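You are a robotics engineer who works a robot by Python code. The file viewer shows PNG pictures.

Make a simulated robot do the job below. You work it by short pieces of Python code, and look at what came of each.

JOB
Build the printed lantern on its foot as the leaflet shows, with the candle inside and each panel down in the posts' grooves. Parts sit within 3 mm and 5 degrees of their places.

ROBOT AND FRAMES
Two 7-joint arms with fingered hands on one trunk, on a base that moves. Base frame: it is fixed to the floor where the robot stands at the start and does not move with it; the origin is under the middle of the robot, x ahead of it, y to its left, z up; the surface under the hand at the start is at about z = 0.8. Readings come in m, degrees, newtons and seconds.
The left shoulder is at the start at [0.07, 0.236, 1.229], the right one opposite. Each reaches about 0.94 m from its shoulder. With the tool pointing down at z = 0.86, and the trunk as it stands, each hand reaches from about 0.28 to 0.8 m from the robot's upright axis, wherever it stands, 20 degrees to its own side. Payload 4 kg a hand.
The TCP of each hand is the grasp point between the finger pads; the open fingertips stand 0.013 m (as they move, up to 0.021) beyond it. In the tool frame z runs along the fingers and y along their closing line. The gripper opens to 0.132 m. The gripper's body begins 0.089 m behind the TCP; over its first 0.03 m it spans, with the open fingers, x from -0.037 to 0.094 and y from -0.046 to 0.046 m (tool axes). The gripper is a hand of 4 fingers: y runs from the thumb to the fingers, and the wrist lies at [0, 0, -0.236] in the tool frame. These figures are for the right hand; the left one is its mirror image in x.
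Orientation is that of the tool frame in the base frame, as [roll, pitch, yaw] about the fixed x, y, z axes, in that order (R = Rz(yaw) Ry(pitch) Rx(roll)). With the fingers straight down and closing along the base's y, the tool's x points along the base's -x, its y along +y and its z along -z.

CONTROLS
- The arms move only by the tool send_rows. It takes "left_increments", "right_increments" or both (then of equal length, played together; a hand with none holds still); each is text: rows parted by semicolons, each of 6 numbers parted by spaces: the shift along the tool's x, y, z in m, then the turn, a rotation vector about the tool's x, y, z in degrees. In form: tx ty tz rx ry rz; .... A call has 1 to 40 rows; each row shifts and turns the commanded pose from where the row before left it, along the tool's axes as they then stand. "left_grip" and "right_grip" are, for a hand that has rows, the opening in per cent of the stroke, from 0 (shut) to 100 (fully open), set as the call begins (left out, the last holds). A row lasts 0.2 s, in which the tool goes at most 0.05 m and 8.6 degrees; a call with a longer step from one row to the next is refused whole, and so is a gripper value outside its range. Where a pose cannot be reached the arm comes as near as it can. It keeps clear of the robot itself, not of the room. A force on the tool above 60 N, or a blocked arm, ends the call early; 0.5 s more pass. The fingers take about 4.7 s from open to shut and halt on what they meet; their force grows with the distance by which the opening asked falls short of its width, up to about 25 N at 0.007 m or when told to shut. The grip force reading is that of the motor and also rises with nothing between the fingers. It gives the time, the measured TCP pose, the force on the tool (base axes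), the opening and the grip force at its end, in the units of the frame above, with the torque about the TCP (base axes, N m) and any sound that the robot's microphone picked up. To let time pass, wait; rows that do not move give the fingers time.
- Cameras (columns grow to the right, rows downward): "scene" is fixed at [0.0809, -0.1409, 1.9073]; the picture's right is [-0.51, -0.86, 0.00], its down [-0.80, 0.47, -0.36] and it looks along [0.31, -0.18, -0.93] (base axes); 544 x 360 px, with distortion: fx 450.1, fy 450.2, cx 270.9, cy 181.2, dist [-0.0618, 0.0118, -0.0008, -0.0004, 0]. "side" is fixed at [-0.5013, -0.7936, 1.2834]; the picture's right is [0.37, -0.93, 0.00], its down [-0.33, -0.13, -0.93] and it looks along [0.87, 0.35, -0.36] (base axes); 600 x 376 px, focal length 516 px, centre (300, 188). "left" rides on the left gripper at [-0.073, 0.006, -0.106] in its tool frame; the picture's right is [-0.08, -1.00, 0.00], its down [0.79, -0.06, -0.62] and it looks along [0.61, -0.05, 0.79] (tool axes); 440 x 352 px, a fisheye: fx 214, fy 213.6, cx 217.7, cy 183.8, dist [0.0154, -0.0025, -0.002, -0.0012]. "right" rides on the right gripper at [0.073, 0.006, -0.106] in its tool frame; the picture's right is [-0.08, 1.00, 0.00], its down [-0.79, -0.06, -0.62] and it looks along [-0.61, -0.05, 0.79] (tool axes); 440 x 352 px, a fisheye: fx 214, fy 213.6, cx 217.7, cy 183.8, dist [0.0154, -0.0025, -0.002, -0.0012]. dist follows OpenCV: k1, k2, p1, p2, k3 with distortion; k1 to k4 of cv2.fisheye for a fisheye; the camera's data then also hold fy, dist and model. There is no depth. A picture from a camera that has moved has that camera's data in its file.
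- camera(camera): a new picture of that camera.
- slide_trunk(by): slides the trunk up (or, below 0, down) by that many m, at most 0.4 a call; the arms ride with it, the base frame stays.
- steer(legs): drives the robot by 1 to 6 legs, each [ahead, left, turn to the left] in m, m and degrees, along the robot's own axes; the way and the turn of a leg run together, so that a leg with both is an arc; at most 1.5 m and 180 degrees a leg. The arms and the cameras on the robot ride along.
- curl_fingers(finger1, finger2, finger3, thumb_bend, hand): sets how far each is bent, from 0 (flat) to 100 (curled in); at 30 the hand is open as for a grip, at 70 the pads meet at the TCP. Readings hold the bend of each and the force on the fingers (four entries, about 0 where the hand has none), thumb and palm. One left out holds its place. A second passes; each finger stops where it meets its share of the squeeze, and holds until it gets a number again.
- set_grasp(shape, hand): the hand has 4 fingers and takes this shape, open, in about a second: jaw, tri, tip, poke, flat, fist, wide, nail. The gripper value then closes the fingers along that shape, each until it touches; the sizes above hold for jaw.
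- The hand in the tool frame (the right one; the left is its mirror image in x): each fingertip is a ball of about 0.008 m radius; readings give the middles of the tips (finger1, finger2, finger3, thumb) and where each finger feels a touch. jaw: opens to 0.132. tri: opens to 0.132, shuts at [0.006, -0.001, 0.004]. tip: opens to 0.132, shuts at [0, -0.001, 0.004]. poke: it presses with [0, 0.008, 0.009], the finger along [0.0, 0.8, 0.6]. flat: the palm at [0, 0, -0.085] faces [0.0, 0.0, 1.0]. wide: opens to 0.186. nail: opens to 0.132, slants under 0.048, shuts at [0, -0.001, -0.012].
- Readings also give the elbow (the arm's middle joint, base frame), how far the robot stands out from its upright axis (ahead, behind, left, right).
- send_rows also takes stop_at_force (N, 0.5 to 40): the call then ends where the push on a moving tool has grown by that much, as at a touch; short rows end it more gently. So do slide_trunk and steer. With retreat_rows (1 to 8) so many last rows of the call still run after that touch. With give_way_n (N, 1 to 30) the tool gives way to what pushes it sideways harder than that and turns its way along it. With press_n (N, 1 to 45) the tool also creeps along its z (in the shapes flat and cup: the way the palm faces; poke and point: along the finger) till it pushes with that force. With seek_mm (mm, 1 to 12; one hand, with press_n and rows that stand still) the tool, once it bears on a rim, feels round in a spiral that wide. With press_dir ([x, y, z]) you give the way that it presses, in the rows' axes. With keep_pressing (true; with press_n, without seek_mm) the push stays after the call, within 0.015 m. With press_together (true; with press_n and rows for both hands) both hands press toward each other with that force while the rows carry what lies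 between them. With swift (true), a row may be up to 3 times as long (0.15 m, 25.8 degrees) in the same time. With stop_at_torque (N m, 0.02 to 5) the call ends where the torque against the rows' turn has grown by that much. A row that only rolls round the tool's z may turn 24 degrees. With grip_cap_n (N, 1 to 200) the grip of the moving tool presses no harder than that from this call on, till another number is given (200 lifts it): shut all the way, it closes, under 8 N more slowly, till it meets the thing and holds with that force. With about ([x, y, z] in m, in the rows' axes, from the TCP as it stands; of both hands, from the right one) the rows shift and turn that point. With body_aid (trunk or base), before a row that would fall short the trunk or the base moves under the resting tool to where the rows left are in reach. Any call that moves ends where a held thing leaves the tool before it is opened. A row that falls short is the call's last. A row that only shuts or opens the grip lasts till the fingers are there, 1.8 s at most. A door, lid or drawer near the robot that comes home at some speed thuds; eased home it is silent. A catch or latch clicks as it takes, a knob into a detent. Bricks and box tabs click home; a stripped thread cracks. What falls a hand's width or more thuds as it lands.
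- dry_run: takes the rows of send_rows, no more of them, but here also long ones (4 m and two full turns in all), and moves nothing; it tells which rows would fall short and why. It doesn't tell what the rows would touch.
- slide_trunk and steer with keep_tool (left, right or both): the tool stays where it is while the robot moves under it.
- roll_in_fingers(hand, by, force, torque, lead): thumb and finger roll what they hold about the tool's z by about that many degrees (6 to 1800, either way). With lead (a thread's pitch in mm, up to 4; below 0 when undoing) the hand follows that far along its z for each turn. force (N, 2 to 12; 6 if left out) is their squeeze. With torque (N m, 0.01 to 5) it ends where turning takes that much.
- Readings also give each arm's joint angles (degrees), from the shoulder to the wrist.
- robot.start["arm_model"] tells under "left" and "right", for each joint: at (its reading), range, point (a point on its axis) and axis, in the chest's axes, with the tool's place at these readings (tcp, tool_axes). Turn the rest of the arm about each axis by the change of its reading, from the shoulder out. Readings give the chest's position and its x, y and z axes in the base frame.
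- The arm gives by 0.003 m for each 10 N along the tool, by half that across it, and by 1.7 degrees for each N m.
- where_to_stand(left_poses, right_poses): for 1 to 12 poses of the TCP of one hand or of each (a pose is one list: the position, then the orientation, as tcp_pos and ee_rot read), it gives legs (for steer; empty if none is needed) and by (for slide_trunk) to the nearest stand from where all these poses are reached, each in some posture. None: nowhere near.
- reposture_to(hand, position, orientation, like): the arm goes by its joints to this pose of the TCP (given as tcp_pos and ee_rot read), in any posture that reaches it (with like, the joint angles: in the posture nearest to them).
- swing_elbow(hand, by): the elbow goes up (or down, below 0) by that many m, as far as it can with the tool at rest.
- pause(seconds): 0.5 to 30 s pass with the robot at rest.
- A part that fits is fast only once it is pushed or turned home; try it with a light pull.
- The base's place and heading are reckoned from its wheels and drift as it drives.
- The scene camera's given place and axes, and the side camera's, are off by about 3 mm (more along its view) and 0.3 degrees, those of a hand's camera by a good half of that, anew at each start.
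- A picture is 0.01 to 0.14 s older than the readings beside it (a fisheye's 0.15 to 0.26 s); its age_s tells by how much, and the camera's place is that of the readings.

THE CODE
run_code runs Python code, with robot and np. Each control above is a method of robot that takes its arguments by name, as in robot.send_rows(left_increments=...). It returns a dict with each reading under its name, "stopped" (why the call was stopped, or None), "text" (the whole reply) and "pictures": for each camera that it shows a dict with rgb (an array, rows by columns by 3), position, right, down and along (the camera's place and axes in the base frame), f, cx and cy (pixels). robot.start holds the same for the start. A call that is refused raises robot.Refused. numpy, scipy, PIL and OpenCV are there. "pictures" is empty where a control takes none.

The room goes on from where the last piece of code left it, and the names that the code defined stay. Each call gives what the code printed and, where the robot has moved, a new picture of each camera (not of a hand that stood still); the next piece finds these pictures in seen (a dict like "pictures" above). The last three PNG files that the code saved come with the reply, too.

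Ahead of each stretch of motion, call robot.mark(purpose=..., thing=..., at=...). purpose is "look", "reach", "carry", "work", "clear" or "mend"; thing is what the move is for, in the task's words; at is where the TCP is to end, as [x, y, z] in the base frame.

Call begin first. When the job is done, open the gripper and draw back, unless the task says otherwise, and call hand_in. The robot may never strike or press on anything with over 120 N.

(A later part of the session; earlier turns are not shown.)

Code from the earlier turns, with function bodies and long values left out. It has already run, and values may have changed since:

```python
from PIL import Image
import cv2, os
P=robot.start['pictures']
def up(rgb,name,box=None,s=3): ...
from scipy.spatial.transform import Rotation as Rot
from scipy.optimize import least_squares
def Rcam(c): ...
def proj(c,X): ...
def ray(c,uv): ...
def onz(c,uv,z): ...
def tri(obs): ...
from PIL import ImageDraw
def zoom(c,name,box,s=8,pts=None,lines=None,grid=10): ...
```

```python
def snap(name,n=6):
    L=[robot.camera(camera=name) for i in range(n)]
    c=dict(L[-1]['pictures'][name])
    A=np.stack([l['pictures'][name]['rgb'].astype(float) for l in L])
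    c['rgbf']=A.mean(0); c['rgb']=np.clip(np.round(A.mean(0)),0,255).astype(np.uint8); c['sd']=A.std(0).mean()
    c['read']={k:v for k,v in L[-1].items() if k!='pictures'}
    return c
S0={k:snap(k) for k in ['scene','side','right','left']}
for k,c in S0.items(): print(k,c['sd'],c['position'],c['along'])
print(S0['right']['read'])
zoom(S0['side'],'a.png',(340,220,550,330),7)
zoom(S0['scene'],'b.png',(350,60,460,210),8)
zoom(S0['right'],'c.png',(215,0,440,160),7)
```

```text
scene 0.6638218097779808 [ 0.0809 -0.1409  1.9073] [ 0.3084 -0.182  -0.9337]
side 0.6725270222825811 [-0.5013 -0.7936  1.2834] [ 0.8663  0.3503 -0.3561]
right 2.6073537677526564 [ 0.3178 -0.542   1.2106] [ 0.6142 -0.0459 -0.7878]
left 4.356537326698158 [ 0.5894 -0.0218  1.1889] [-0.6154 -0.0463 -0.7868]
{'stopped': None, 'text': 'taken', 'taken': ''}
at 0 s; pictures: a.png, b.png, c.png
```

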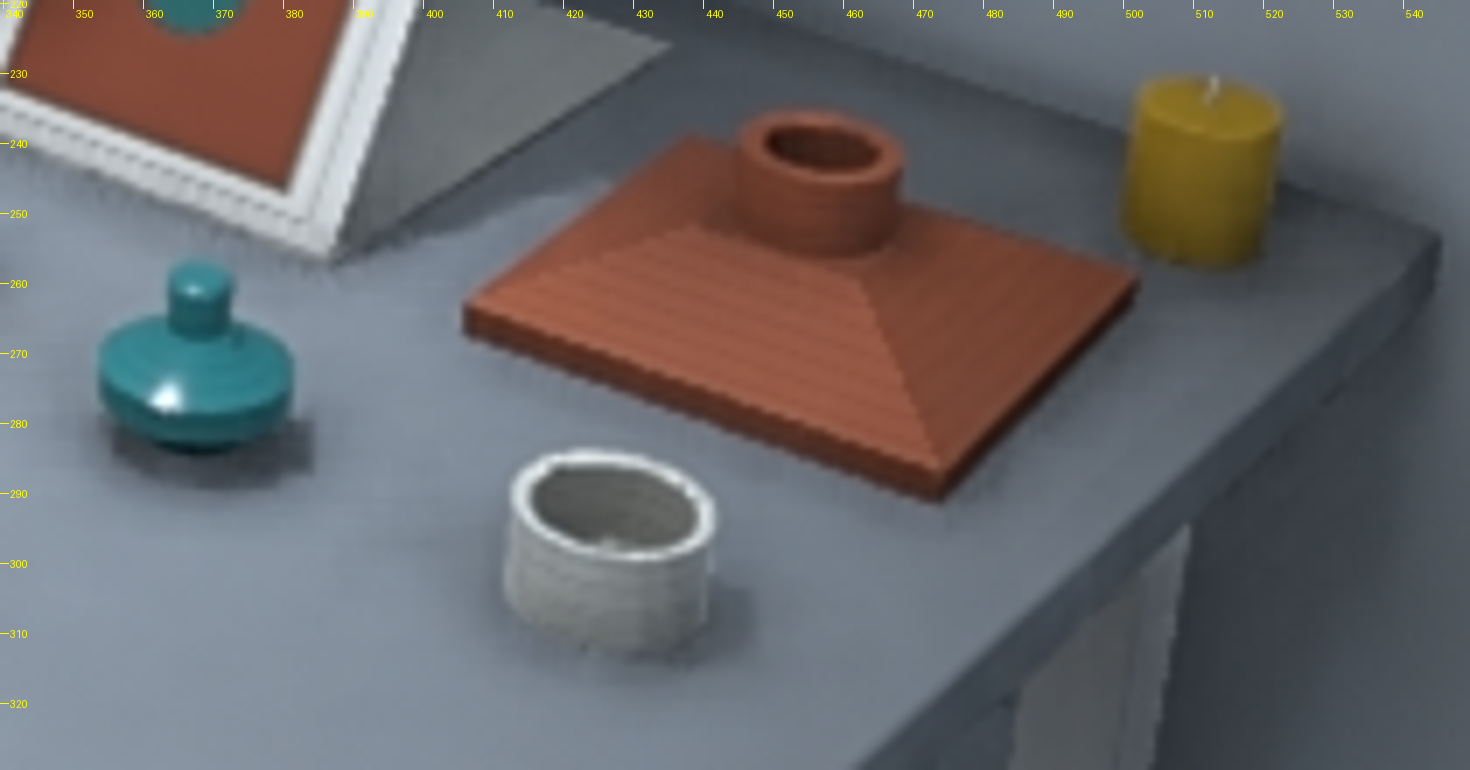

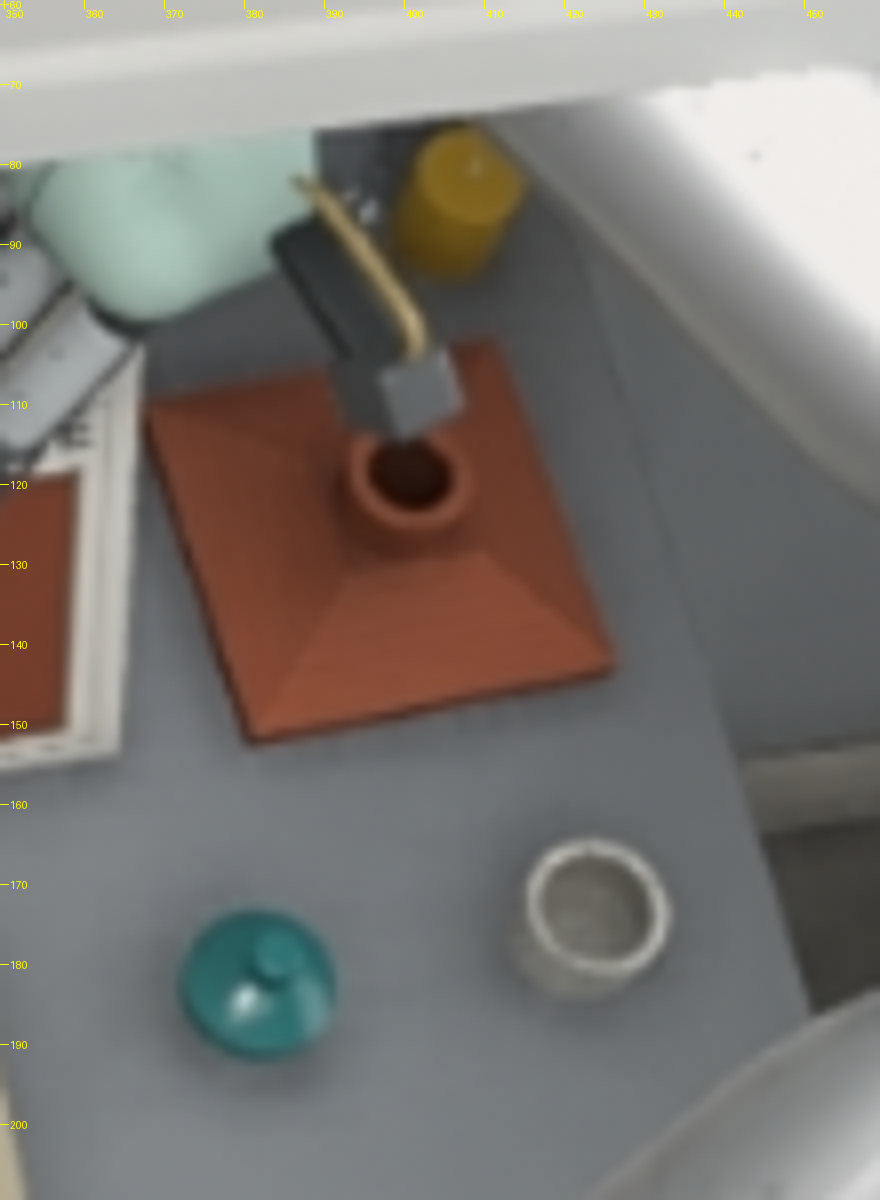

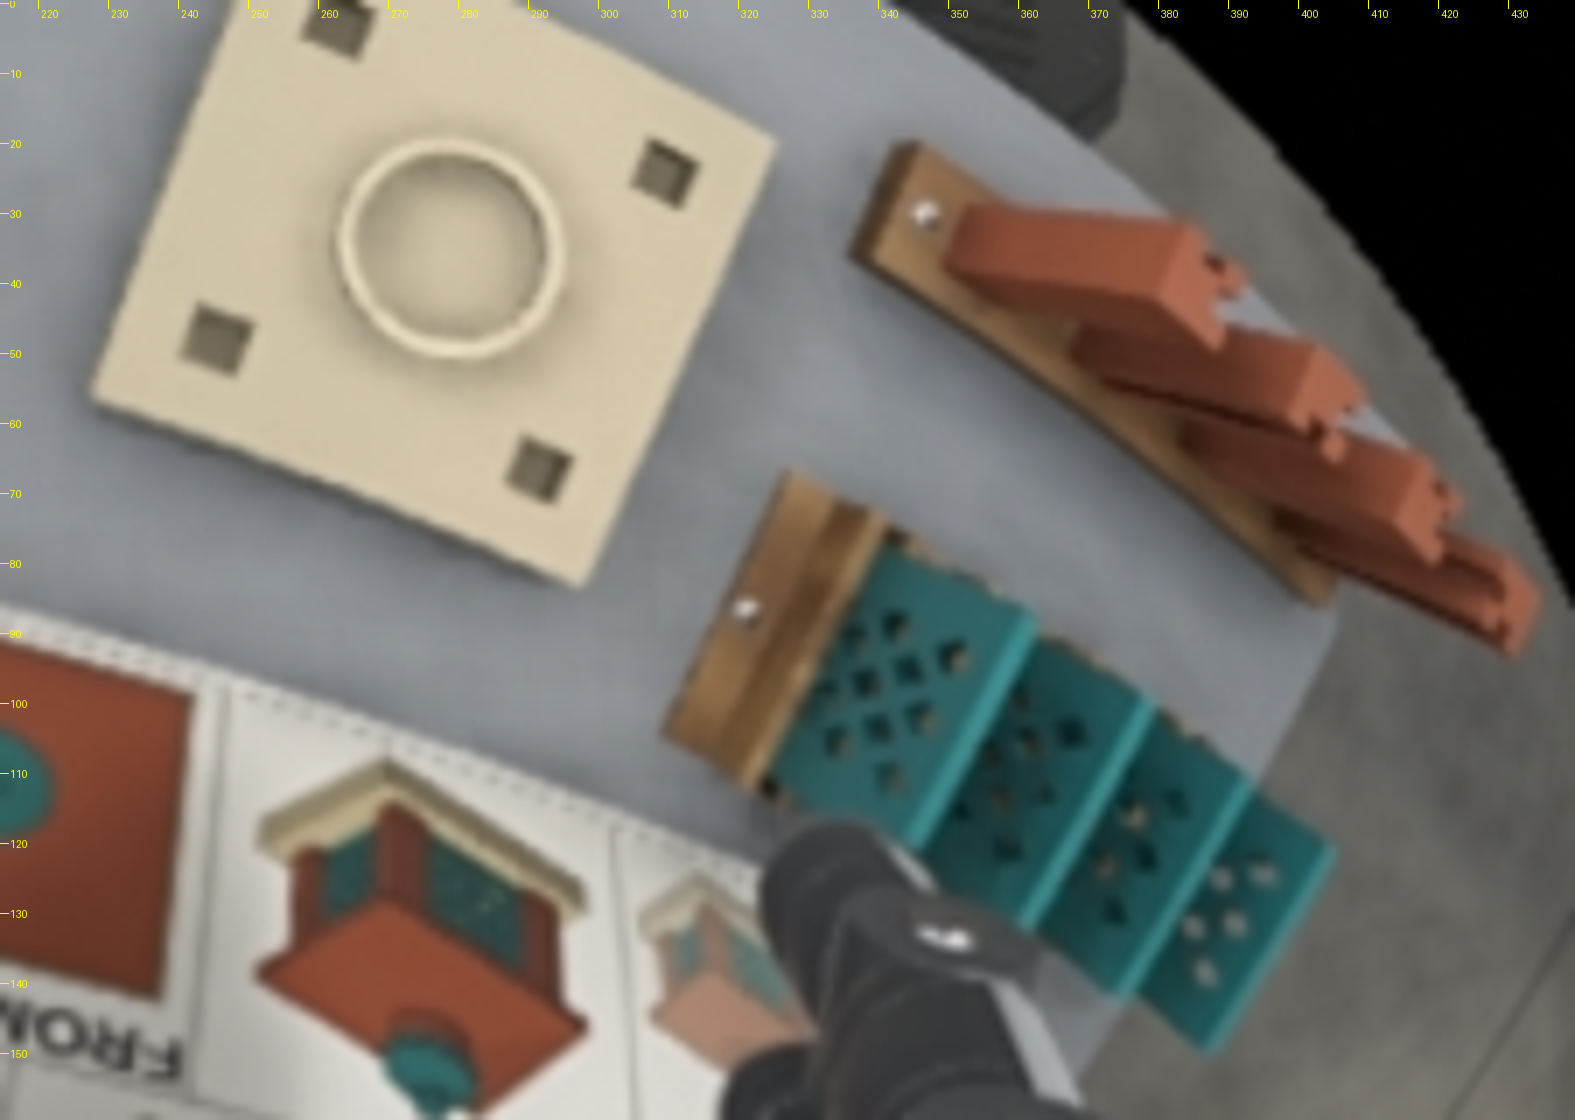

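```python
def Z(box,s): return lambda u,v: np.array([box[0]+u/s-0.5, box[1]+v/s-0.5])
sd=Z((140,155),7); sc=Z((190,160),8); rt=Z((215,0),7); lf=Z((235,80),7)
sd2=Z((340,220),7); sc2=Z((350,60),8); rt2=Z((60,0),4)
obs={
'hTL':dict(side=sd(1037,547),scene=sc(921,248),right=rt(539,469),left=lf(940,665)),
'hTR':dict(side=sd(1262,645),scene=sc(1190,212),right=rt(217,339),left=lf(1045,752)),
'hBL':dict(side=sd(807,649),scene=sc(968,510),right=rt(665,174)),
'hBR':dict(side=sd(1035,759),scene=sc(1244,471),left=lf(898,902)),
'cTL':dict(side=sd(1038,497),scene=sc(833,188),right=rt(583,589)),
'cTR':dict(side=sd(1385,645),scene=sc(1247,130),right=rt(89,396),left=lf(1107,733)),
'cBL':dict(side=sd(686,651),scene=sc(903,596),right=rt(779,141)),
'cBR':dict(side=sd(1034,826),scene=sc(1336,535),left=lf(882,954)),
'ring':dict(side=sd(1036,628),scene=sc(1082,352),right=rt(451,247)),
's1':dict(side=sd(876,514),scene=sc(666,274),right=rt(745,609)),
's2':dict(side=sd(551,627),scene=sc(751,649),right=rt(925,213)),
's3':dict(scene=sc(118,346),left=lf(414,238)),
's4':dict(scene=sc(132,737),left=lf(157,601)),
'cup':dict(side=sd2(613,505),scene=sc2(597,908),right=rt2(230,87),left=lf(1232,909)),
'captop':dict(side=sd2(201,274),scene=sc2(279,951),right=rt2(473,104),left=lf(1163,877)),
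'chim':dict(side=sd2(821,147),scene=sc2(410,474),right=rt2(216,421)),
'candle':dict(side=sd2(1210,106),scene=sc2(470,176),right=rt2(121,602)),
'rBL':dict(side=sd2(464,303),scene=sc2(252,733),right=rt2(391,284)),
'rBR':dict(side=sd2(941,472),scene=sc2(617,660),right=rt2(143,263)),
'rTR':dict(side=sd2(1139,275),scene=sc2(497,339),right=rt2(140,496)),
'rTL':dict(side=sd2(690,134),scene=sc2(146,402),right=rt2(360,532)),
'pan4n':dict(side=sd(738,243),scene=sc(615,292),right=rt(1030,612),left=lf(830,745)),
'pan4f':dict(side=sd(913,185),scene=sc(586,66),left=lf(1000,562)),
'pan1n':dict(side=sd(455,143),scene=sc(154,358),right=rt(1332,848),left=lf(503,545)),
'pan1f':dict(side=sd(632,91),scene=sc(135,123),right=rt(1208,1053),left=lf(697,303)),
'post4':dict(side=sd(487,290),scene=sc(682,580),right=rt(1203,285)),
'post3':dict(side=sd(379,248),scene=sc(510,605),right=rt(1325,402),left=lf(535,950)),
'post2':dict(side=sd(281,206),scene=sc(336,630),right=rt(1428,507),left=lf(420,897)),
'post1':dict(side=sd(187,167),scene=sc(160,654),right=rt(1510,605),left=lf(278,838)),
}
X0={}
for k,o in obs.items():
    X,r=tri([(S0[c],uv) for c,uv in o.items()]); X0[k]=X; print(k,X,list(o),np.round(r,1))
```

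```text
hTL [ 0.3667 -0.4141  0.8264] ['side', 'scene', 'right', 'left'] [-0.7 -0.3  1.6  1.5  0.1  0.9  0.6 -0.9]
hTR [ 0.3335 -0.4955  0.8264] ['side', 'scene', 'right', 'left'] [-0.7 -0.4  1.7  1.3  0.1  0.8  0.6 -1. ]
hBL [ 0.2868 -0.3809  0.8251] ['side', 'scene', 'right'] [-0.2 -0.3  1.4  1.4 -0.   1.5]
hBR [ 0.2547 -0.4621  0.8253] ['side', 'scene', 'left'] [-0.6 -0.7  1.2  1.   0.7 -1.7]
cTL [ 0.4    -0.4005  0.8249] ['side', 'scene', 'right'] [-0.5 -0.1  1.2  1.3 -0.2  1.4]
cTR [ 0.3466 -0.5269  0.8264] ['side', 'scene', 'right', 'left'] [-0.5 -0.5  1.9  1.7  0.3  0.7  0.8 -1.3]
cBL [ 0.2739 -0.3495  0.8249] ['side', 'scene', 'right'] [-0.7 -0.4  1.6  1.3 -0.4  1.7]
cBR [ 0.2235 -0.475   0.8246] ['side', 'scene', 'left'] [-0.7 -0.4  1.   0.9  1.2 -1.6]
ring [ 0.3108 -0.4385  0.831 ] ['side', 'scene', 'right'] [-0.4 -0.2  1.6  1.3  0.1  1.5]
s1 [ 0.4078 -0.3427  0.8057] ['side', 'scene', 'right'] [-0.4 -0.1  1.1  1.3 -0.2  1.4]
s2 [ 0.2854 -0.3005  0.8175] ['side', 'scene', 'right'] [-0.3 -0.5  1.1  1.4 -0.5  1.4]
s3 [ 0.4761 -0.1748  0.8144] ['scene', 'left'] [-0.5  1.   0.8 -0.2]
s4 [ 0.3597 -0.1207  0.8257] ['scene', 'left'] [-0.5  0.5  0.6 -0.1]
cup [ 0.2505 -0.7111  0.8251] ['side', 'scene', 'right', 'left'] [-1.3 -0.1  1.8  0.7 -0.4  0.8  0.6 -1.3]
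captop [ 0.286  -0.6018  0.8456] ['side', 'scene', 'right', 'left'] [-1.3 -0.1  1.8  1.4 -0.2  1.2  1.  -0.6]
chim [ 0.4031 -0.7391  0.8511] ['side', 'scene', 'right'] [-1.   0.5  1.7  0.7  0.1  1.5]
candle [ 0.4928 -0.8358  0.8404] ['side', 'scene', 'right'] [-0.6  0.4  1.5  0.1  0.6  0.9]
rBL [ 0.3618 -0.6561  0.8092] ['side', 'scene', 'right'] [-0.8  0.1  1.8  1.4  0.   1.7]
rBR [ 0.3225 -0.7813  0.8085] ['side', 'scene', 'right'] [-0.8  0.2  1.5  0.7  0.1  1.4]
rTR [ 0.4454 -0.8226  0.8085] ['side', 'scene', 'right'] [-0.8  0.5  1.4  0.3  0.1  1.2]
rTL [ 0.4865 -0.698   0.8089] ['side', 'scene', 'right'] [-0.6  0.4  1.1  0.8  0.   1.3]
pan4n [ 0.381  -0.3105  0.8996] ['side', 'scene', 'right', 'left'] [-1.5  0.2  1.8  1.7  0.1  1.3  1.3 -0.8]
pan4f [ 0.4485 -0.3377  0.9009] ['side', 'scene', 'left'] [-0.7 -0.7  1.   1.6  1.  -1.2]
pan1n [ 0.4327 -0.1819  0.8997] ['side', 'scene', 'right', 'left'] [-1.1 -0.9  1.1  1.8 -0.   0.4  1.  -1.3]
pan1f [ 0.5001 -0.2105  0.9004] ['side', 'scene', 'right', 'left'] [-0.4 -1.1  0.9  2.3 -0.3  0.4  0.7 -1. ]
post4 [ 0.2938 -0.281   0.9135] ['side', 'scene', 'right'] [-0.5 -0.3  1.6  1.3 -0.4  1.6]
post3 [ 0.3114 -0.2334  0.9128] ['side', 'scene', 'right', 'left'] [-1.  -0.3  1.1  2.2  0.3  1.   1.8 -1.2]
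post2 [ 0.3302 -0.188   0.9134] ['side', 'scene', 'right', 'left'] [-0.8 -0.6  1.2  2.  -0.1  1.3  0.9 -0.8]
post1 [ 0.3493 -0.1417  0.9135] ['side', 'scene', 'right', 'left'] [-0.6 -0.8  1.1  2.  -0.1  1.2  0.8 -0.9]
at 0 s; pictures: none, as the robot has not moved
```

```python
def adj(c,d):
    c=dict(c); R=Rot.from_rotvec(d[3:]).as_matrix()
    c['position']=c['position']+d[:3]
    for k in ['right','down','along']: c[k]=R@c[k]
    return c
names=list(obs); cams=['scene','side','right','left']
sig={'scene':(0.003,0.3),'side':(0.003,0.3),'right':(0.0015,0.17),'left':(0.0015,0.17)}
def f(p):
    C={c:adj(S0[c],p[6*i:6*i+6]) for i,c in enumerate(cams)}
    X=p[24:].reshape(-1,3); r=[]
    for k,x in zip(names,X):
        w=0.25 if k[0] in 'hs' or k=='ring' else 0.45
        for c,uv in obs[k].items(): r+=list((proj(C[c],x)-uv)/w)
    for i,c in enumerate(cams):
        r+=list(p[6*i:6*i+3]/sig[c][0])+list(p[6*i+3:6*i+6]/np.radians(sig[c][1]))
    return np.array(r)
res=least_squares(f,np.r_[np.zeros(24),np.concatenate([X0[k] for k in names])])
print(res.cost,len(res.fun))
DC={c:res.x[6*i:6*i+6] for i,c in enumerate(cams)}
for c in cams: print(c,DC[c][:3]*1000,np.degrees(DC[c][3:]))
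C0={c:adj(S0[c],DC[c]) for c in cams}
X1=dict(zip(names,res.x[24:].reshape(-1,3)))
ctr=np.mean([X1[k] for k in ['hTL','hTR','hBL','hBR']],0)
du=X1['hTL']+X1['hTR']-X1['hBL']-X1['hBR']; dv=X1['hTL']+X1['hBL']-X1['hTR']-X1['hBR']
print(ctr,np.degrees(np.arctan2(du[1],du[0])),np.degrees(np.arctan2(dv[1],dv[0]))-90,np.linalg.norm(du)/2,np.linalg.norm(dv)/2)
ya=np.radians(-22.0); U=np.array([np.cos(ya),np.sin(ya),0]); V=np.array([-np.sin(ya),np.cos(ya),0]); O=ctr*[1,1,0]
def loc(X): X=np.asarray(X); return np.stack([(X-O)@U,(X-O)@V,X[...,2]],-1)
def wor(u,v,z): return O+u*U+v*V+np.array([0,0,z])
for k in names: print(k,X1[k],np.round(loc(X1[k])*1000,1))
for n,c,uv in [('tabBR','side',sd2(1441,236)),('tabFL','scene',(194,278.5)),('tabBL','scene',(179,101)),('tabFR','left',lf(1015,1123)),('leafR','side',sd2(335,262)),('leafL','scene',sc(163,147)),('leafback','side',sd2(672,44))]:
    x=onz(C0[c],uv,0.8); print(n,x,np.round(loc(x)*1000))
a1=Z((240,70),6); b1=Z((170,50),5)
LTL,r=tri([(C0['side'],a1(260,98)),(C0['scene'],b1(90,120))]); print(LTL,loc(LTL),r)
LTR,r=tri([(C0['side'],a1(1186,247)),(C0['right'],rt2(280,985))]); print(LTR,loc(LTR),r)
LBR=onz(C0['side'],sd2(335,262),0.801); LBL=onz(C0['scene'],sc(163,147),0.801)
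def rect(c,o,a,b,W,H):
    g=o+np.linspace(0,1,W)[None,:,None]*a+np.linspace(0,1,H)[:,None,None]*b
    m=proj(c,g).astype(np.float32)
    return np.clip(cv2.remap(c.get('rgbf',c['rgb']).astype(np.float32),m[...,0],m[...,1],cv2.INTER_CUBIC),0,255).astype(np.uint8)
for c,n in zip(['side','right','scene'],'abc'):
    Image.fromarray(rect(C0[c],LTL,LTR-LTL,LBL-LTL,1500,1000)).save(n+'.png')
```

```text
23.47521433135957 216
scene [-2.744   1.4973  1.9521] [-0.1433  0.2829  0.0877]
side [-0.5857  0.972  -1.8721] [ 0.152  -0.0361  0.0161]
right [0.4864 0.8846 0.0688] [-0.089   0.0839 -0.0033]
left [ 0.346  -1.5019 -0.0888] [0.096  0.0027 0.1128]
[ 0.3079 -0.4381  0.826 ] -22.182366577398444 -22.134275189446825 0.08753871062331567 0.08802341465075271
hTL [ 0.365  -0.4139  0.8262] [ 43.9  43.8 826.2]
hTR [ 0.3319 -0.4952  0.8261] [ 43.6 -44.  826.1]
hBL [ 0.284  -0.3806  0.8257] [-43.7  44.3 825.7]
hBR [ 0.2508 -0.4624  0.8259] [-43.8 -44.  825.9]
cTL [ 0.3968 -0.4004  0.8261] [ 68.3  68.2 826.1]
cTR [ 0.3449 -0.5266  0.8262] [ 67.5 -68.2 826.2]
cBL [ 0.271  -0.3493  0.8256] [-67.5  68.5 825.6]
cBR [ 0.2194 -0.4754  0.8255] [-68.1 -67.8 825.5]
ring [ 0.3081 -0.4382  0.8315] [  0.2  -0.1 831.5]
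s1 [ 0.4043 -0.3429  0.8071] [ 53.7 124.4 807.1]
s2 [ 0.2822 -0.3005  0.8184] [-75.4 117.9 818.4]
s3 [ 0.4731 -0.1782  0.8047] [ 55.8 302.8 804.7]
s4 [ 0.3545 -0.123   0.817 ] [-74.8 309.5 817. ]
cup [ 0.2485 -0.7107  0.825 ] [  47.1 -275.   825. ]
captop [ 0.2843 -0.6015  0.8453] [  39.3 -160.4  845.3]
chim [ 0.4003 -0.7381  0.852 ] [ 198.1 -243.6  852. ]
candle [ 0.4891 -0.8341  0.8417] [ 316.4 -299.3  841.7]
rBL [ 0.359  -0.6554  0.8101] [ 128.7 -182.3  810.1]
rBR [ 0.3194 -0.7802  0.8095] [ 138.9 -312.9  809.5]
rTR [ 0.4418 -0.8211  0.8099] [ 267.6 -305.   809.9]
rTL [ 0.4827 -0.6968  0.8106] [ 259.  -174.4  810.6]
pan4n [ 0.3795 -0.3106  0.8994] [ 18.6 145.  899.4]
pan4f [ 0.4463 -0.3382  0.9001] [ 90.9 144.5 900.1]
pan1n [ 0.4311 -0.1824  0.8991] [ 18.4 283.2 899.1]
pan1f [ 0.4988 -0.2109  0.8999] [ 91.9 282.1 899.9]
post4 [ 0.2913 -0.2807  0.9138] [-74.3 139.6 913.8]
post3 [ 0.3096 -0.2338  0.9126] [-75.  190.1 912.6]
post2 [ 0.3283 -0.1885  0.9131] [-74.6 239.  913.1]
post1 [ 0.3472 -0.1423  0.9131] [-74.4 288.9 913.1]
tabBR [ 0.5177 -0.8998  0.8   ] [ 367. -350.  800.]
tabFL [ 0.3146 -0.0663  0.8   ] [-133.  347.  800.]
tabBL [ 0.7805 -0.256   0.8   ] [370. 346. 800.]
tabFR [ 0.0554 -0.7067  0.8   ] [-133. -344.  800.]
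leafR [ 0.3873 -0.6148  0.8   ] [ 140. -134.  800.]
leafL [ 0.5286 -0.2231  0.8   ] [124. 282. 800.]
leafback [ 0.5675 -0.6804  0.8   ] [ 331. -127.  800.]
[ 0.665  -0.2748  1.0665] [0.27   0.2851 1.0665] [ 0.1766 -0.0863 -0.0825  0.1557]
[ 0.5208 -0.6669  1.065 ] [ 0.2831 -0.1325  1.065 ] [ 0.0831 -0.1058  0.0583 -0.0717]
at 0 s; pictures: a.png, b.png, c.png
```

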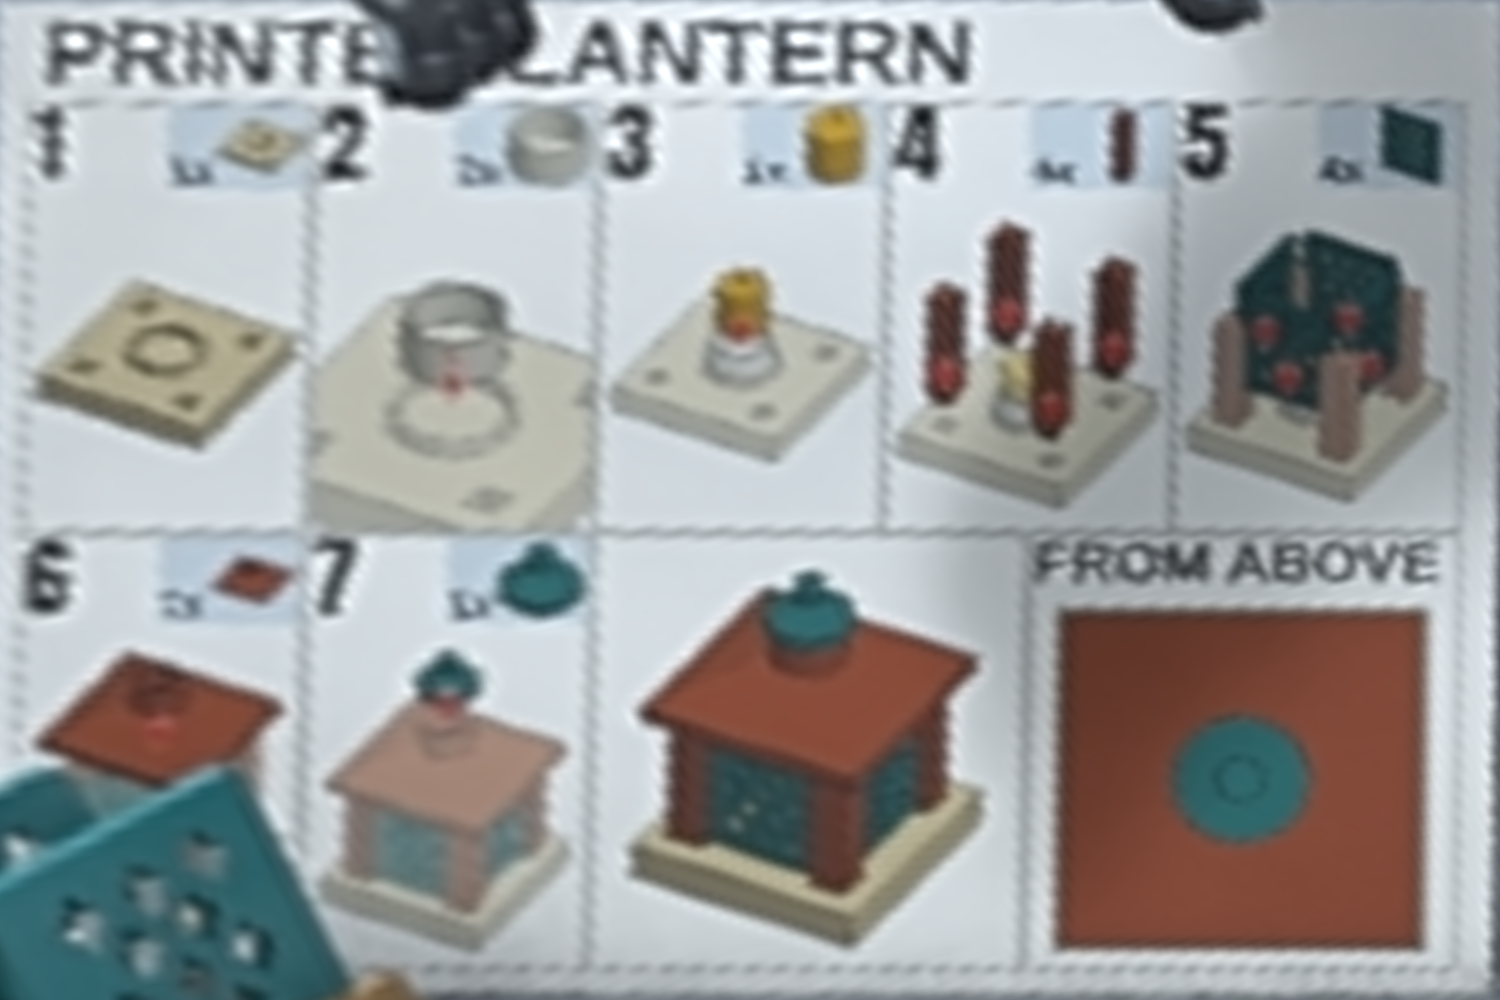

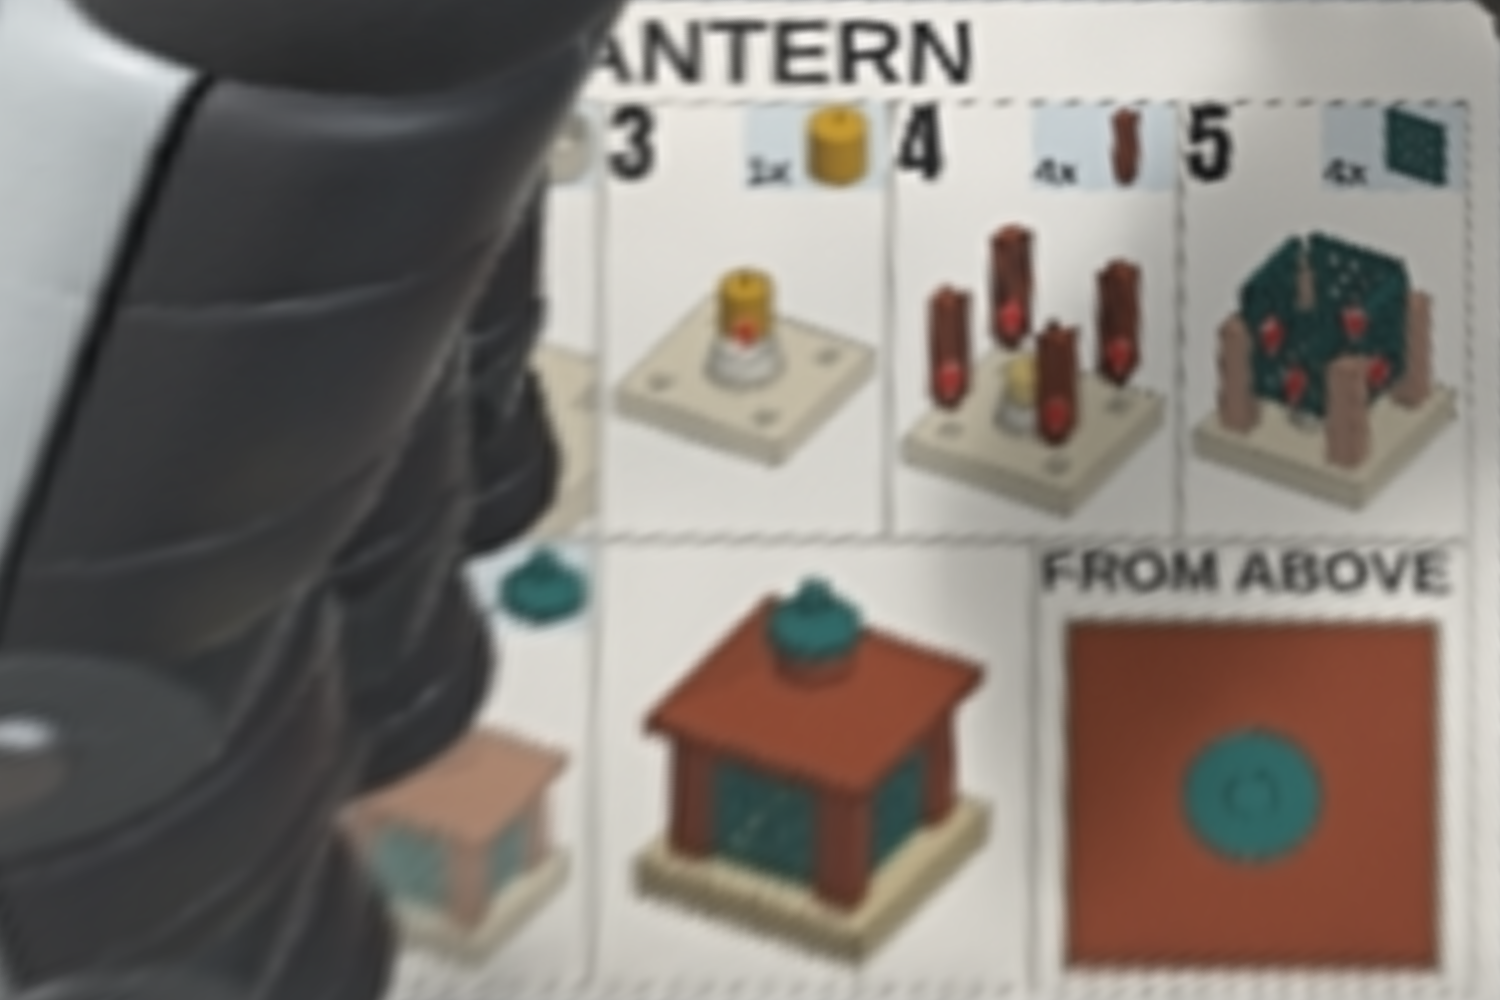

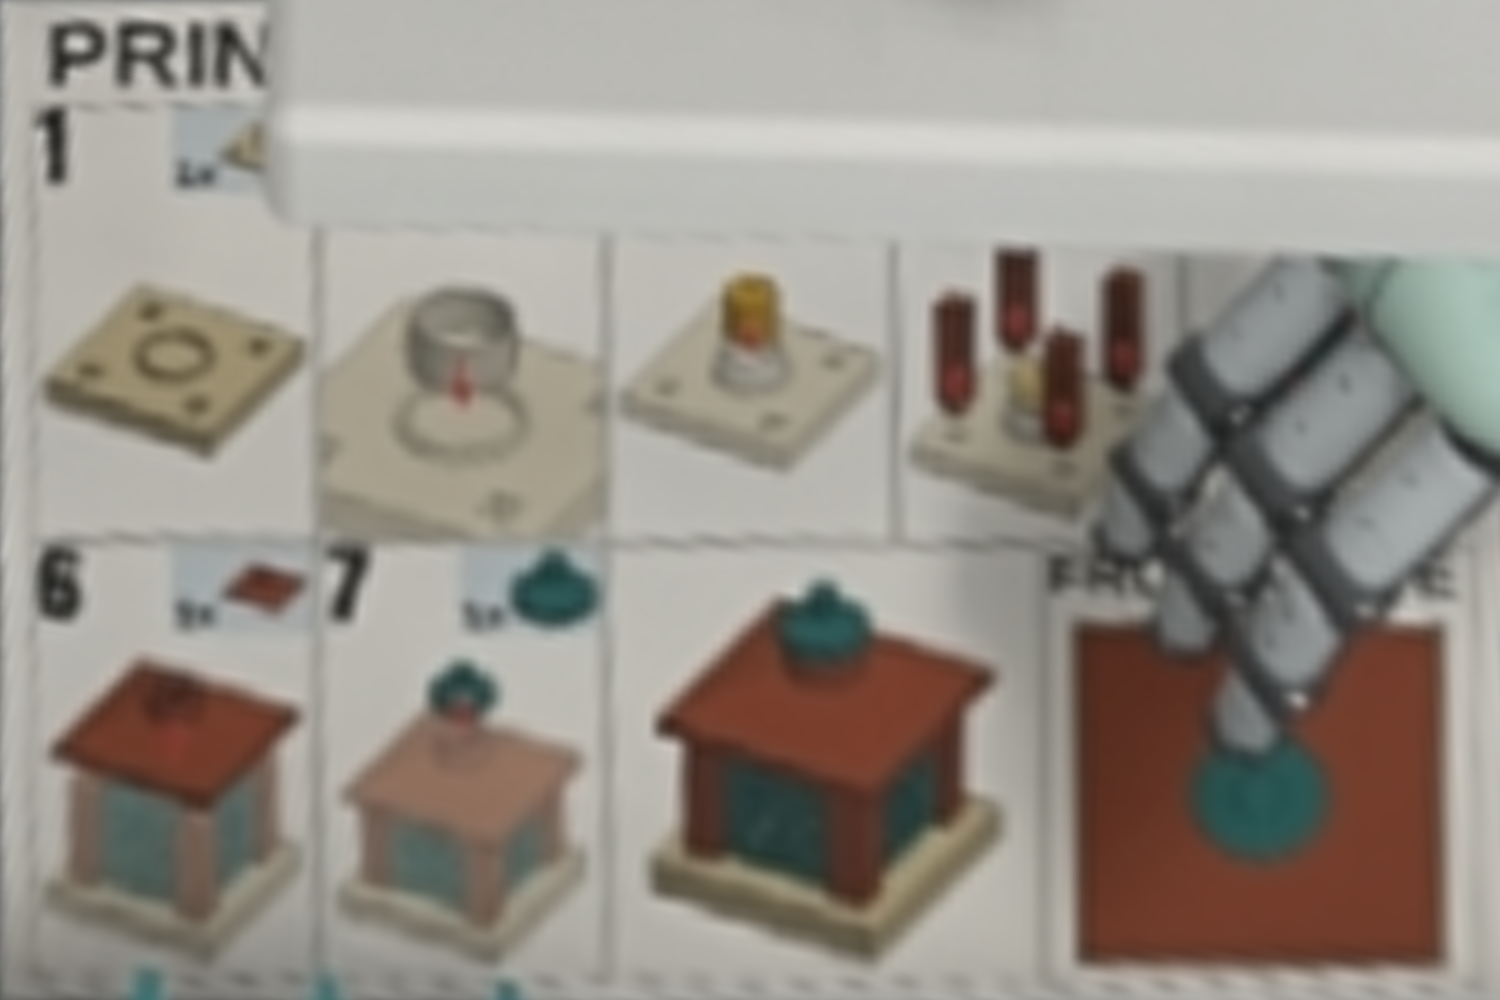

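```python
zoom(C0['scene'],'a.png',(400,120,544,360),5)
for uv in [(0,226),(185,200),(445,164),(470,161),(527,345)]:
    x=onz(C0['scene'],uv,0.0); print(uv,x,np.round(loc(x),3))
AM=robot.start['arm_model']
def fk(q,side='right',rd=None):
    rd=rd or robot.start; m=AM[side]
    R=np.eye(3); t=np.zeros(3); pts=[]
    for i in range(7):
        p=np.array(m['point'][i]); a=np.array(m['axis'][i]); a=a/np.linalg.norm(a)
        pts.append(R@p+t)
        Ri=Rot.from_rotvec(a*np.radians(q[i]-m['at'][i])).as_matrix()
        t=R@(p-Ri@p)+t; R=R@Ri
    A=np.array(rd['chest axes']).T; c=np.array(rd['chest position'])
    return A@(R@np.array(m['tcp'])+t)+c, A@R@np.array(m['tool_axes']).T, np.array(pts)@A.T+c
def Rdown(yaw,tilt=0):
    # yaw: heading of the tool's -x in the base; tilt: fingers lean toward that heading
    return Rot.from_euler('z',yaw,degrees=True).as_matrix()@Rot.from_euler('y',-tilt,degrees=True).as_matrix()@np.diag([-1.,1,-1])
def ik(p,R,q0,side='right'):
    lo,hi=np.array(AM[side]['range']).T
    def g(q):
        a,b,_=fk(q,side); return np.r_[(a-p)*1000,np.degrees(Rot.from_matrix(b@R.T).as_rotvec())*3,(q-q0)*0.003]
    r=least_squares(g,np.clip(q0,lo+.01,hi-.01),bounds=(lo,hi)); return r.x,np.linalg.norm(r.fun[:6])
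q0=np.array(robot.start['right_joint angles']); print(fk(q0)[:2])
T=[('cup',wor(.047,-.275,.83),-22,0),('ring',wor(0,0,.855),-22,0),('cand0',wor(.316,-.299,.845),-55,0),('cand15',wor(.316,-.299,.845),-55,15),('cand20',wor(.316,-.299,.845),-55,20),('cand25',wor(.316,-.299,.845),-55,25),
('ring20',wor(0,0,.875),-55,20),('ring20b',wor(0,0,.875),-22,20),
('post1',wor(-.075,.289,.91),-22,0),('post1hi',wor(-.075,.289,1.04),-22,0),('post4',wor(-.075,.14,.91),-22,0),('TL',wor(.044,.044,.92),68,0),('pan1',wor(.055,.283,.89),-22,0),('panhi',wor(0,.044,1.03),-22,0),('panhi2',wor(.044,0,1.03),68,0),('panhi3',wor(.044,0,1.03),-112,0),('roof',wor(.198,-.244,.855),-18,0)]
for n,p,y,t in T:
    q,e=ik(p,Rdown(y,t),q0); print(n,np.round(q),round(e,1),'elbow',np.round(loc(fk(q)[2][3]),3))
```

```text
(0, 226) [1.1243 0.6342 0.    ] [0.355 1.3   0.   ]
(185, 200) [ 0.8158 -0.1378  0.    ] [0.358 0.469 0.   ]
(445, 164) [ 0.3628 -1.2582  0.    ] [ 0.358 -0.74   0.   ]
(470, 161) [ 0.3145 -1.3713  0.    ] [ 0.356 -0.863  0.   ]
(527, 345) [-0.4509 -1.0565  0.    ] [-0.472 -0.858  0.   ]
(array([ 0.3868, -0.5442,  1.1048]), array([[-1.    ,  0.0006,  0.0012],
       [ 0.0006,  1.    , -0.0001],
       [-0.0012, -0.0001, -1.    ]]))
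cup [  7. 111. -57.  90. -40.  21.  19.] 0.0 elbow [-0.167 -0.209  1.329]
ring [ -2. 105. -23. 131. -62.  -4.  59.] 0.0 elbow [-0.14  -0.204  1.304]
cand0 [ 62.  52.  23.  10.   0. -77. -90.] 22.0 elbow [-0.011 -0.087  1.157]
cand15 [ 54.  57.  10.  15. -45. -62. -43.] 0.0 elbow [-0.031 -0.111  1.147]
cand20 [ 53.  62. -17.  21. -61. -40. -15.] 0.0 elbow [-0.04  -0.123  1.151]
cand25 [ 43.  68. -27.  38. -61. -28.   4.] 0.0 elbow [-0.07  -0.152  1.145]
ring20 [-10.  94.  -7. 144. -84. -30. 110.] 2.6 elbow [-0.136 -0.21   1.241]
ring20b [ 123.  114. -128.  144.  -84.  -29.   53.] 1.2 elbow [-0.256 -0.238  1.149]
post1 [-66. 147.  61. 138. -65.   3. 123.] 0.7 elbow [0.031 0.052 1.34 ]
post1hi [-37. 147.  58. 140. -57.  28. 125.] 0.0 elbow [-0.053  0.018  1.465]
post4 [-66. 113.  59. 144. -78.   4.  97.] 20.4 elbow [-0.037 -0.128  1.281]
TL [-19. 115.   4. 129. -62.   8. -22.] 0.0 elbow [-0.106 -0.162  1.359]
pan1 [-61. 147.  46. 117. -55.  10. 100.] 0.0 elbow [0.023 0.045 1.356]
panhi [  7. 114.   4. 138. -79.  24.  71.] 0.0 elbow [-0.166 -0.19   1.374]
panhi2 [  8. 118.  -6. 127. -76.  24. -32.] 0.0 elbow [-0.173 -0.185  1.39 ]
panhi3 [  9. 111.  -1. 126. -84.  21. 147.] 0.0 elbow [-0.164 -0.198  1.355]
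roof [ 71.  76. -75.  44. -84.  -0. -14.] 0.0 elbow [-0.071 -0.165  1.199]
at 0 s; pictures: a.png
```

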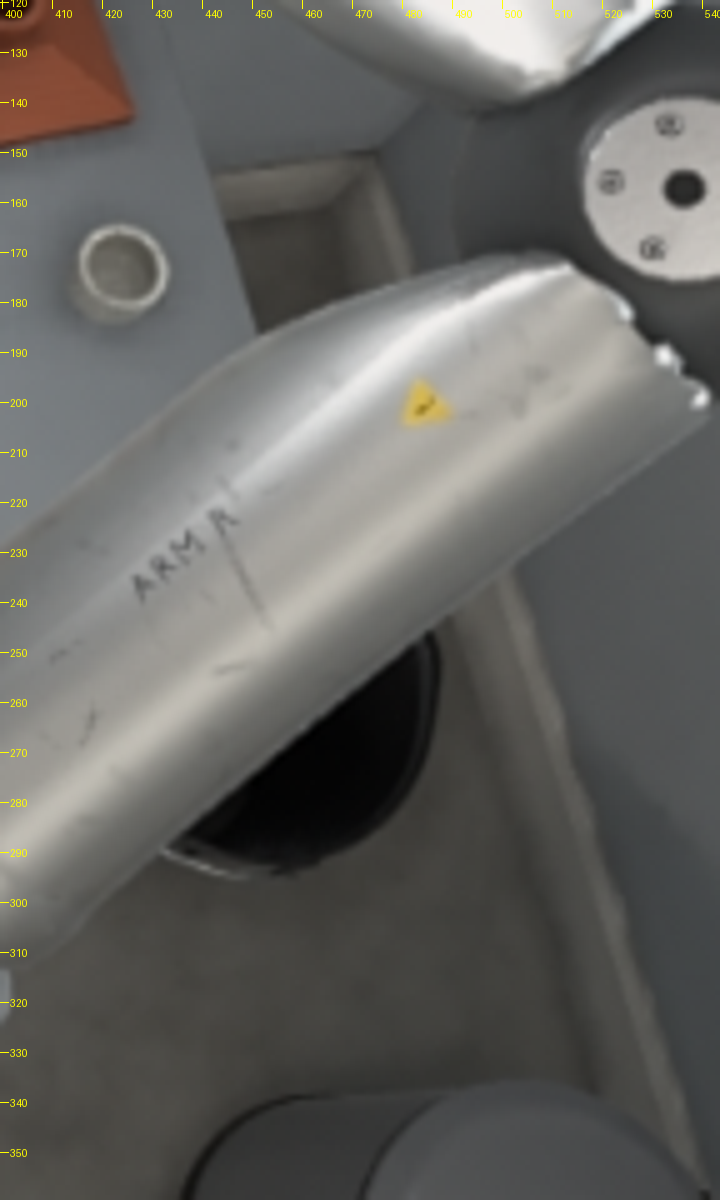

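```python
im=Image.fromarray(rect(C0['left'],wor(0.5,1.2,0),-2.4*V,-2.4*U,1000,1000)); d=ImageDraw.Draw(im)
def px(u,v): return ((1.2-v)/2.4*1000,(0.5-u)/2.4*1000)
for (u,v),col in [((-0.45,0.291),'yellow'),((-0.46,0.14),'lime')]:
    x,y=px(u,v); r=0.3/2.4*1000; d.ellipse([x-r,y-r,x+r,y+r],outline=col)
im.save('a.png')
def ikb(p,R,q0,side,rd):
    lo,hi=np.array(AM[side]['range']).T; mid=(lo+hi)/2; hw=(hi-lo)/2
    def g(q):
        a,b,_=fk(q,side,rd); return np.r_[(a-p)*1000,np.degrees(Rot.from_matrix(b@R.T).as_rotvec())*3,(q-q0)*0.002,((q-mid)/hw)**4*0.5]
    r=least_squares(g,np.clip(q0,lo+.01,hi-.01),bounds=(lo,hi),max_nfev=200); return r.x,np.linalg.norm(r.fun[:6])
rd={'chest position':wor(-0.455,0.14,1.229),'chest axes':[U,V,[0,0,1]]}
ql=np.array(robot.start['left_joint angles'])
T=[('keep',wor(.041,.458,1.083),0,0),('post1hi',wor(-.075,.289,1.0),-22,0),('post1',wor(-.075,.289,.905),-22,0),('post4',wor(-.075,.14,.905),-22,0),('post4b',wor(-.075,.14,.905),-112,0),('TL',wor(.044,.044,.915),-22,0),('TL68',wor(.044,.044,.915),68,0),('TR',wor(.044,-.044,.915),-22,0),('TRhi',wor(.044,-.044,1.04),-22,0),('pan1',wor(.055,.283,.89),-22,0),('panhi',wor(0,-.044,1.03),-22,0),('panhi2',wor(.044,0,1.03),68,0),('panhi3',wor(.044,0,1.03),-112,0),('panlo3',wor(.044,0,.92),-112,0)]
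q=ql
for n,p,y,t in T:
    q,e=ikb(p,Rdown(y,t),q,'left',rd); print('L',n,np.round(q),round(e,1),'elbow',np.round(loc(fk(q,'left',rd)[2][3]),3))
T=[('keep',wor(.117,-.07,1.10),0,0),('cup',wor(.047,-.275,.83),-22,0),('ring',wor(0,0,.855),-22,0),('cand15',wor(.316,-.299,.845),-30,15),('cand20',wor(.316,-.299,.845),-30,20),('cand25',wor(.316,-.299,.845),-30,25),('ring20',wor(0,0,.875),-22,20),('ring20',wor(0,0,.875),20,20),('ring20',wor(0,0,.875),50,20),('roof',wor(.198,-.244,.855),-18,0),('roofhi',wor(0,0,1.02),-22,0)]
q=q0
for n,p,y,t in T:
    q,e=ikb(p,Rdown(y,t),q,'right',rd); print('R',n,np.round(q),round(e,1),'elbow',np.round(loc(fk(q,'right',rd)[2][3]),3))
def pose6(p,R): return [float(x) for x in np.r_[p,Rot.from_matrix(R).as_euler('xyz',degrees=True)]]
r=robot.where_to_stand(left_poses=[pose6(wor(-.075,.289,.905),Rdown(-22)),pose6(wor(.044,-.044,.915),Rdown(-22)),pose6(wor(0,-.044,1.03),Rdown(-22))],right_poses=[pose6(wor(.316,-.299,.845),Rdown(-30,20)),pose6(wor(0,0,.855),Rdown(-22)),pose6(wor(0,0,1.02),Rdown(-22))])
print(r['text'])
```

```text
L keep [ 143.   44. -136.  106.  -76.   32. -107.] 0.0 elbow [-0.211  0.604  1.427]
L post1hi [ 129.   35. -118.  134.  -65.   20.  -84.] 0.0 elbow [-0.146  0.552  1.409]
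L post1 [ 113.   33. -120.  131.  -65.    4.  -86.] 0.0 elbow [-0.102  0.545  1.336]
L post4 [ 112.    7. -115.  118.  -61.   10.  -72.] 0.0 elbow [-0.061  0.393  1.348]
L post4b [ 117.    5. -120.  119.  -54.   12. -160.] 0.0 elbow [-0.071  0.381  1.372]
L TL [ 108.   -9. -116.   80.  -64.   23.  -90.] 0.0 elbow [-0.063  0.296  1.323]
L TL68 [ 108.   -9. -116.   80.  -65.   22.   -0.] 0.0 elbow [-0.062  0.297  1.321]
L TR [  95.  -23.  -99.   51.  -84.   10. -106.] 1.7 elbow [-0.082  0.214  1.25 ]
L TRhi [ 117.  -23. -108.   57.  -79.   36. -100.] 3.5 elbow [-0.11   0.215  1.36 ]
L pan1 [ 108.   27. -121.  103.  -65.   11. -105.] 0.0 elbow [-0.077  0.509  1.315]
L panhi [ 125.  -21. -113.   73.  -64.   41.  -83.] 0.0 elbow [-0.125  0.225  1.398]
L panhi2 [ 123.  -16. -117.   72.  -64.   41.    0.] 0.0 elbow [-0.109  0.254  1.396]
L panhi3 [ 133.  -20. -130.   78.  -40.   50. -164.] 0.0 elbow [-0.142  0.24   1.432]
L panlo3 [ 117.  -20. -129.   76.  -48.   36. -170.] 0.0 elbow [-0.096  0.236  1.356]
R keep [-55. 147.  66.  89. -84.  29.  31.] 10.7 elbow [-0.131 -0.258  1.397]
R cup [-60. 133.  22.  98. -43.  15.  45.] 0.0 elbow [-0.162 -0.338  1.331]
R ring [-66. 147.  47. 119. -48.   3.  80.] 24.9 elbow [-0.103 -0.263  1.335]
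R cand15 [-66. 147.  15.  72. -14.  15.  60.] 67.2 elbow [-0.107 -0.275  1.324]
R cand20 [-66. 147.  14.  73. -12.  11.  61.] 59.8 elbow [-0.107 -0.276  1.324]
R cand25 [-66. 147.  13.  75. -10.   8.  61.] 53.4 elbow [-0.107 -0.276  1.323]
R ring20 [-66. 147.  49. 131. -52. -21.  89.] 14.5 elbow [-0.103 -0.262  1.336]
R ring20 [-63. 142.  41. 129. -37. -13.  37.] 0.0 elbow [-0.125 -0.292  1.342]
R ring20 [-61. 140.  38. 123. -32.   1.   2.] 0.0 elbow [-0.133 -0.302  1.344]
R roof [-66. 147.  25.  76. -36.  27.  44.] 26.0 elbow [-0.105 -0.271  1.326]
R roofhi [-59. 147.  69. 117. -76.  22.  82.] 0.0 elbow [-0.121 -0.257  1.382]
legs: [[-0.075, -0.3, 0.0]]
by: 0.0
at 0 s; pictures: scene, side, a.png
```

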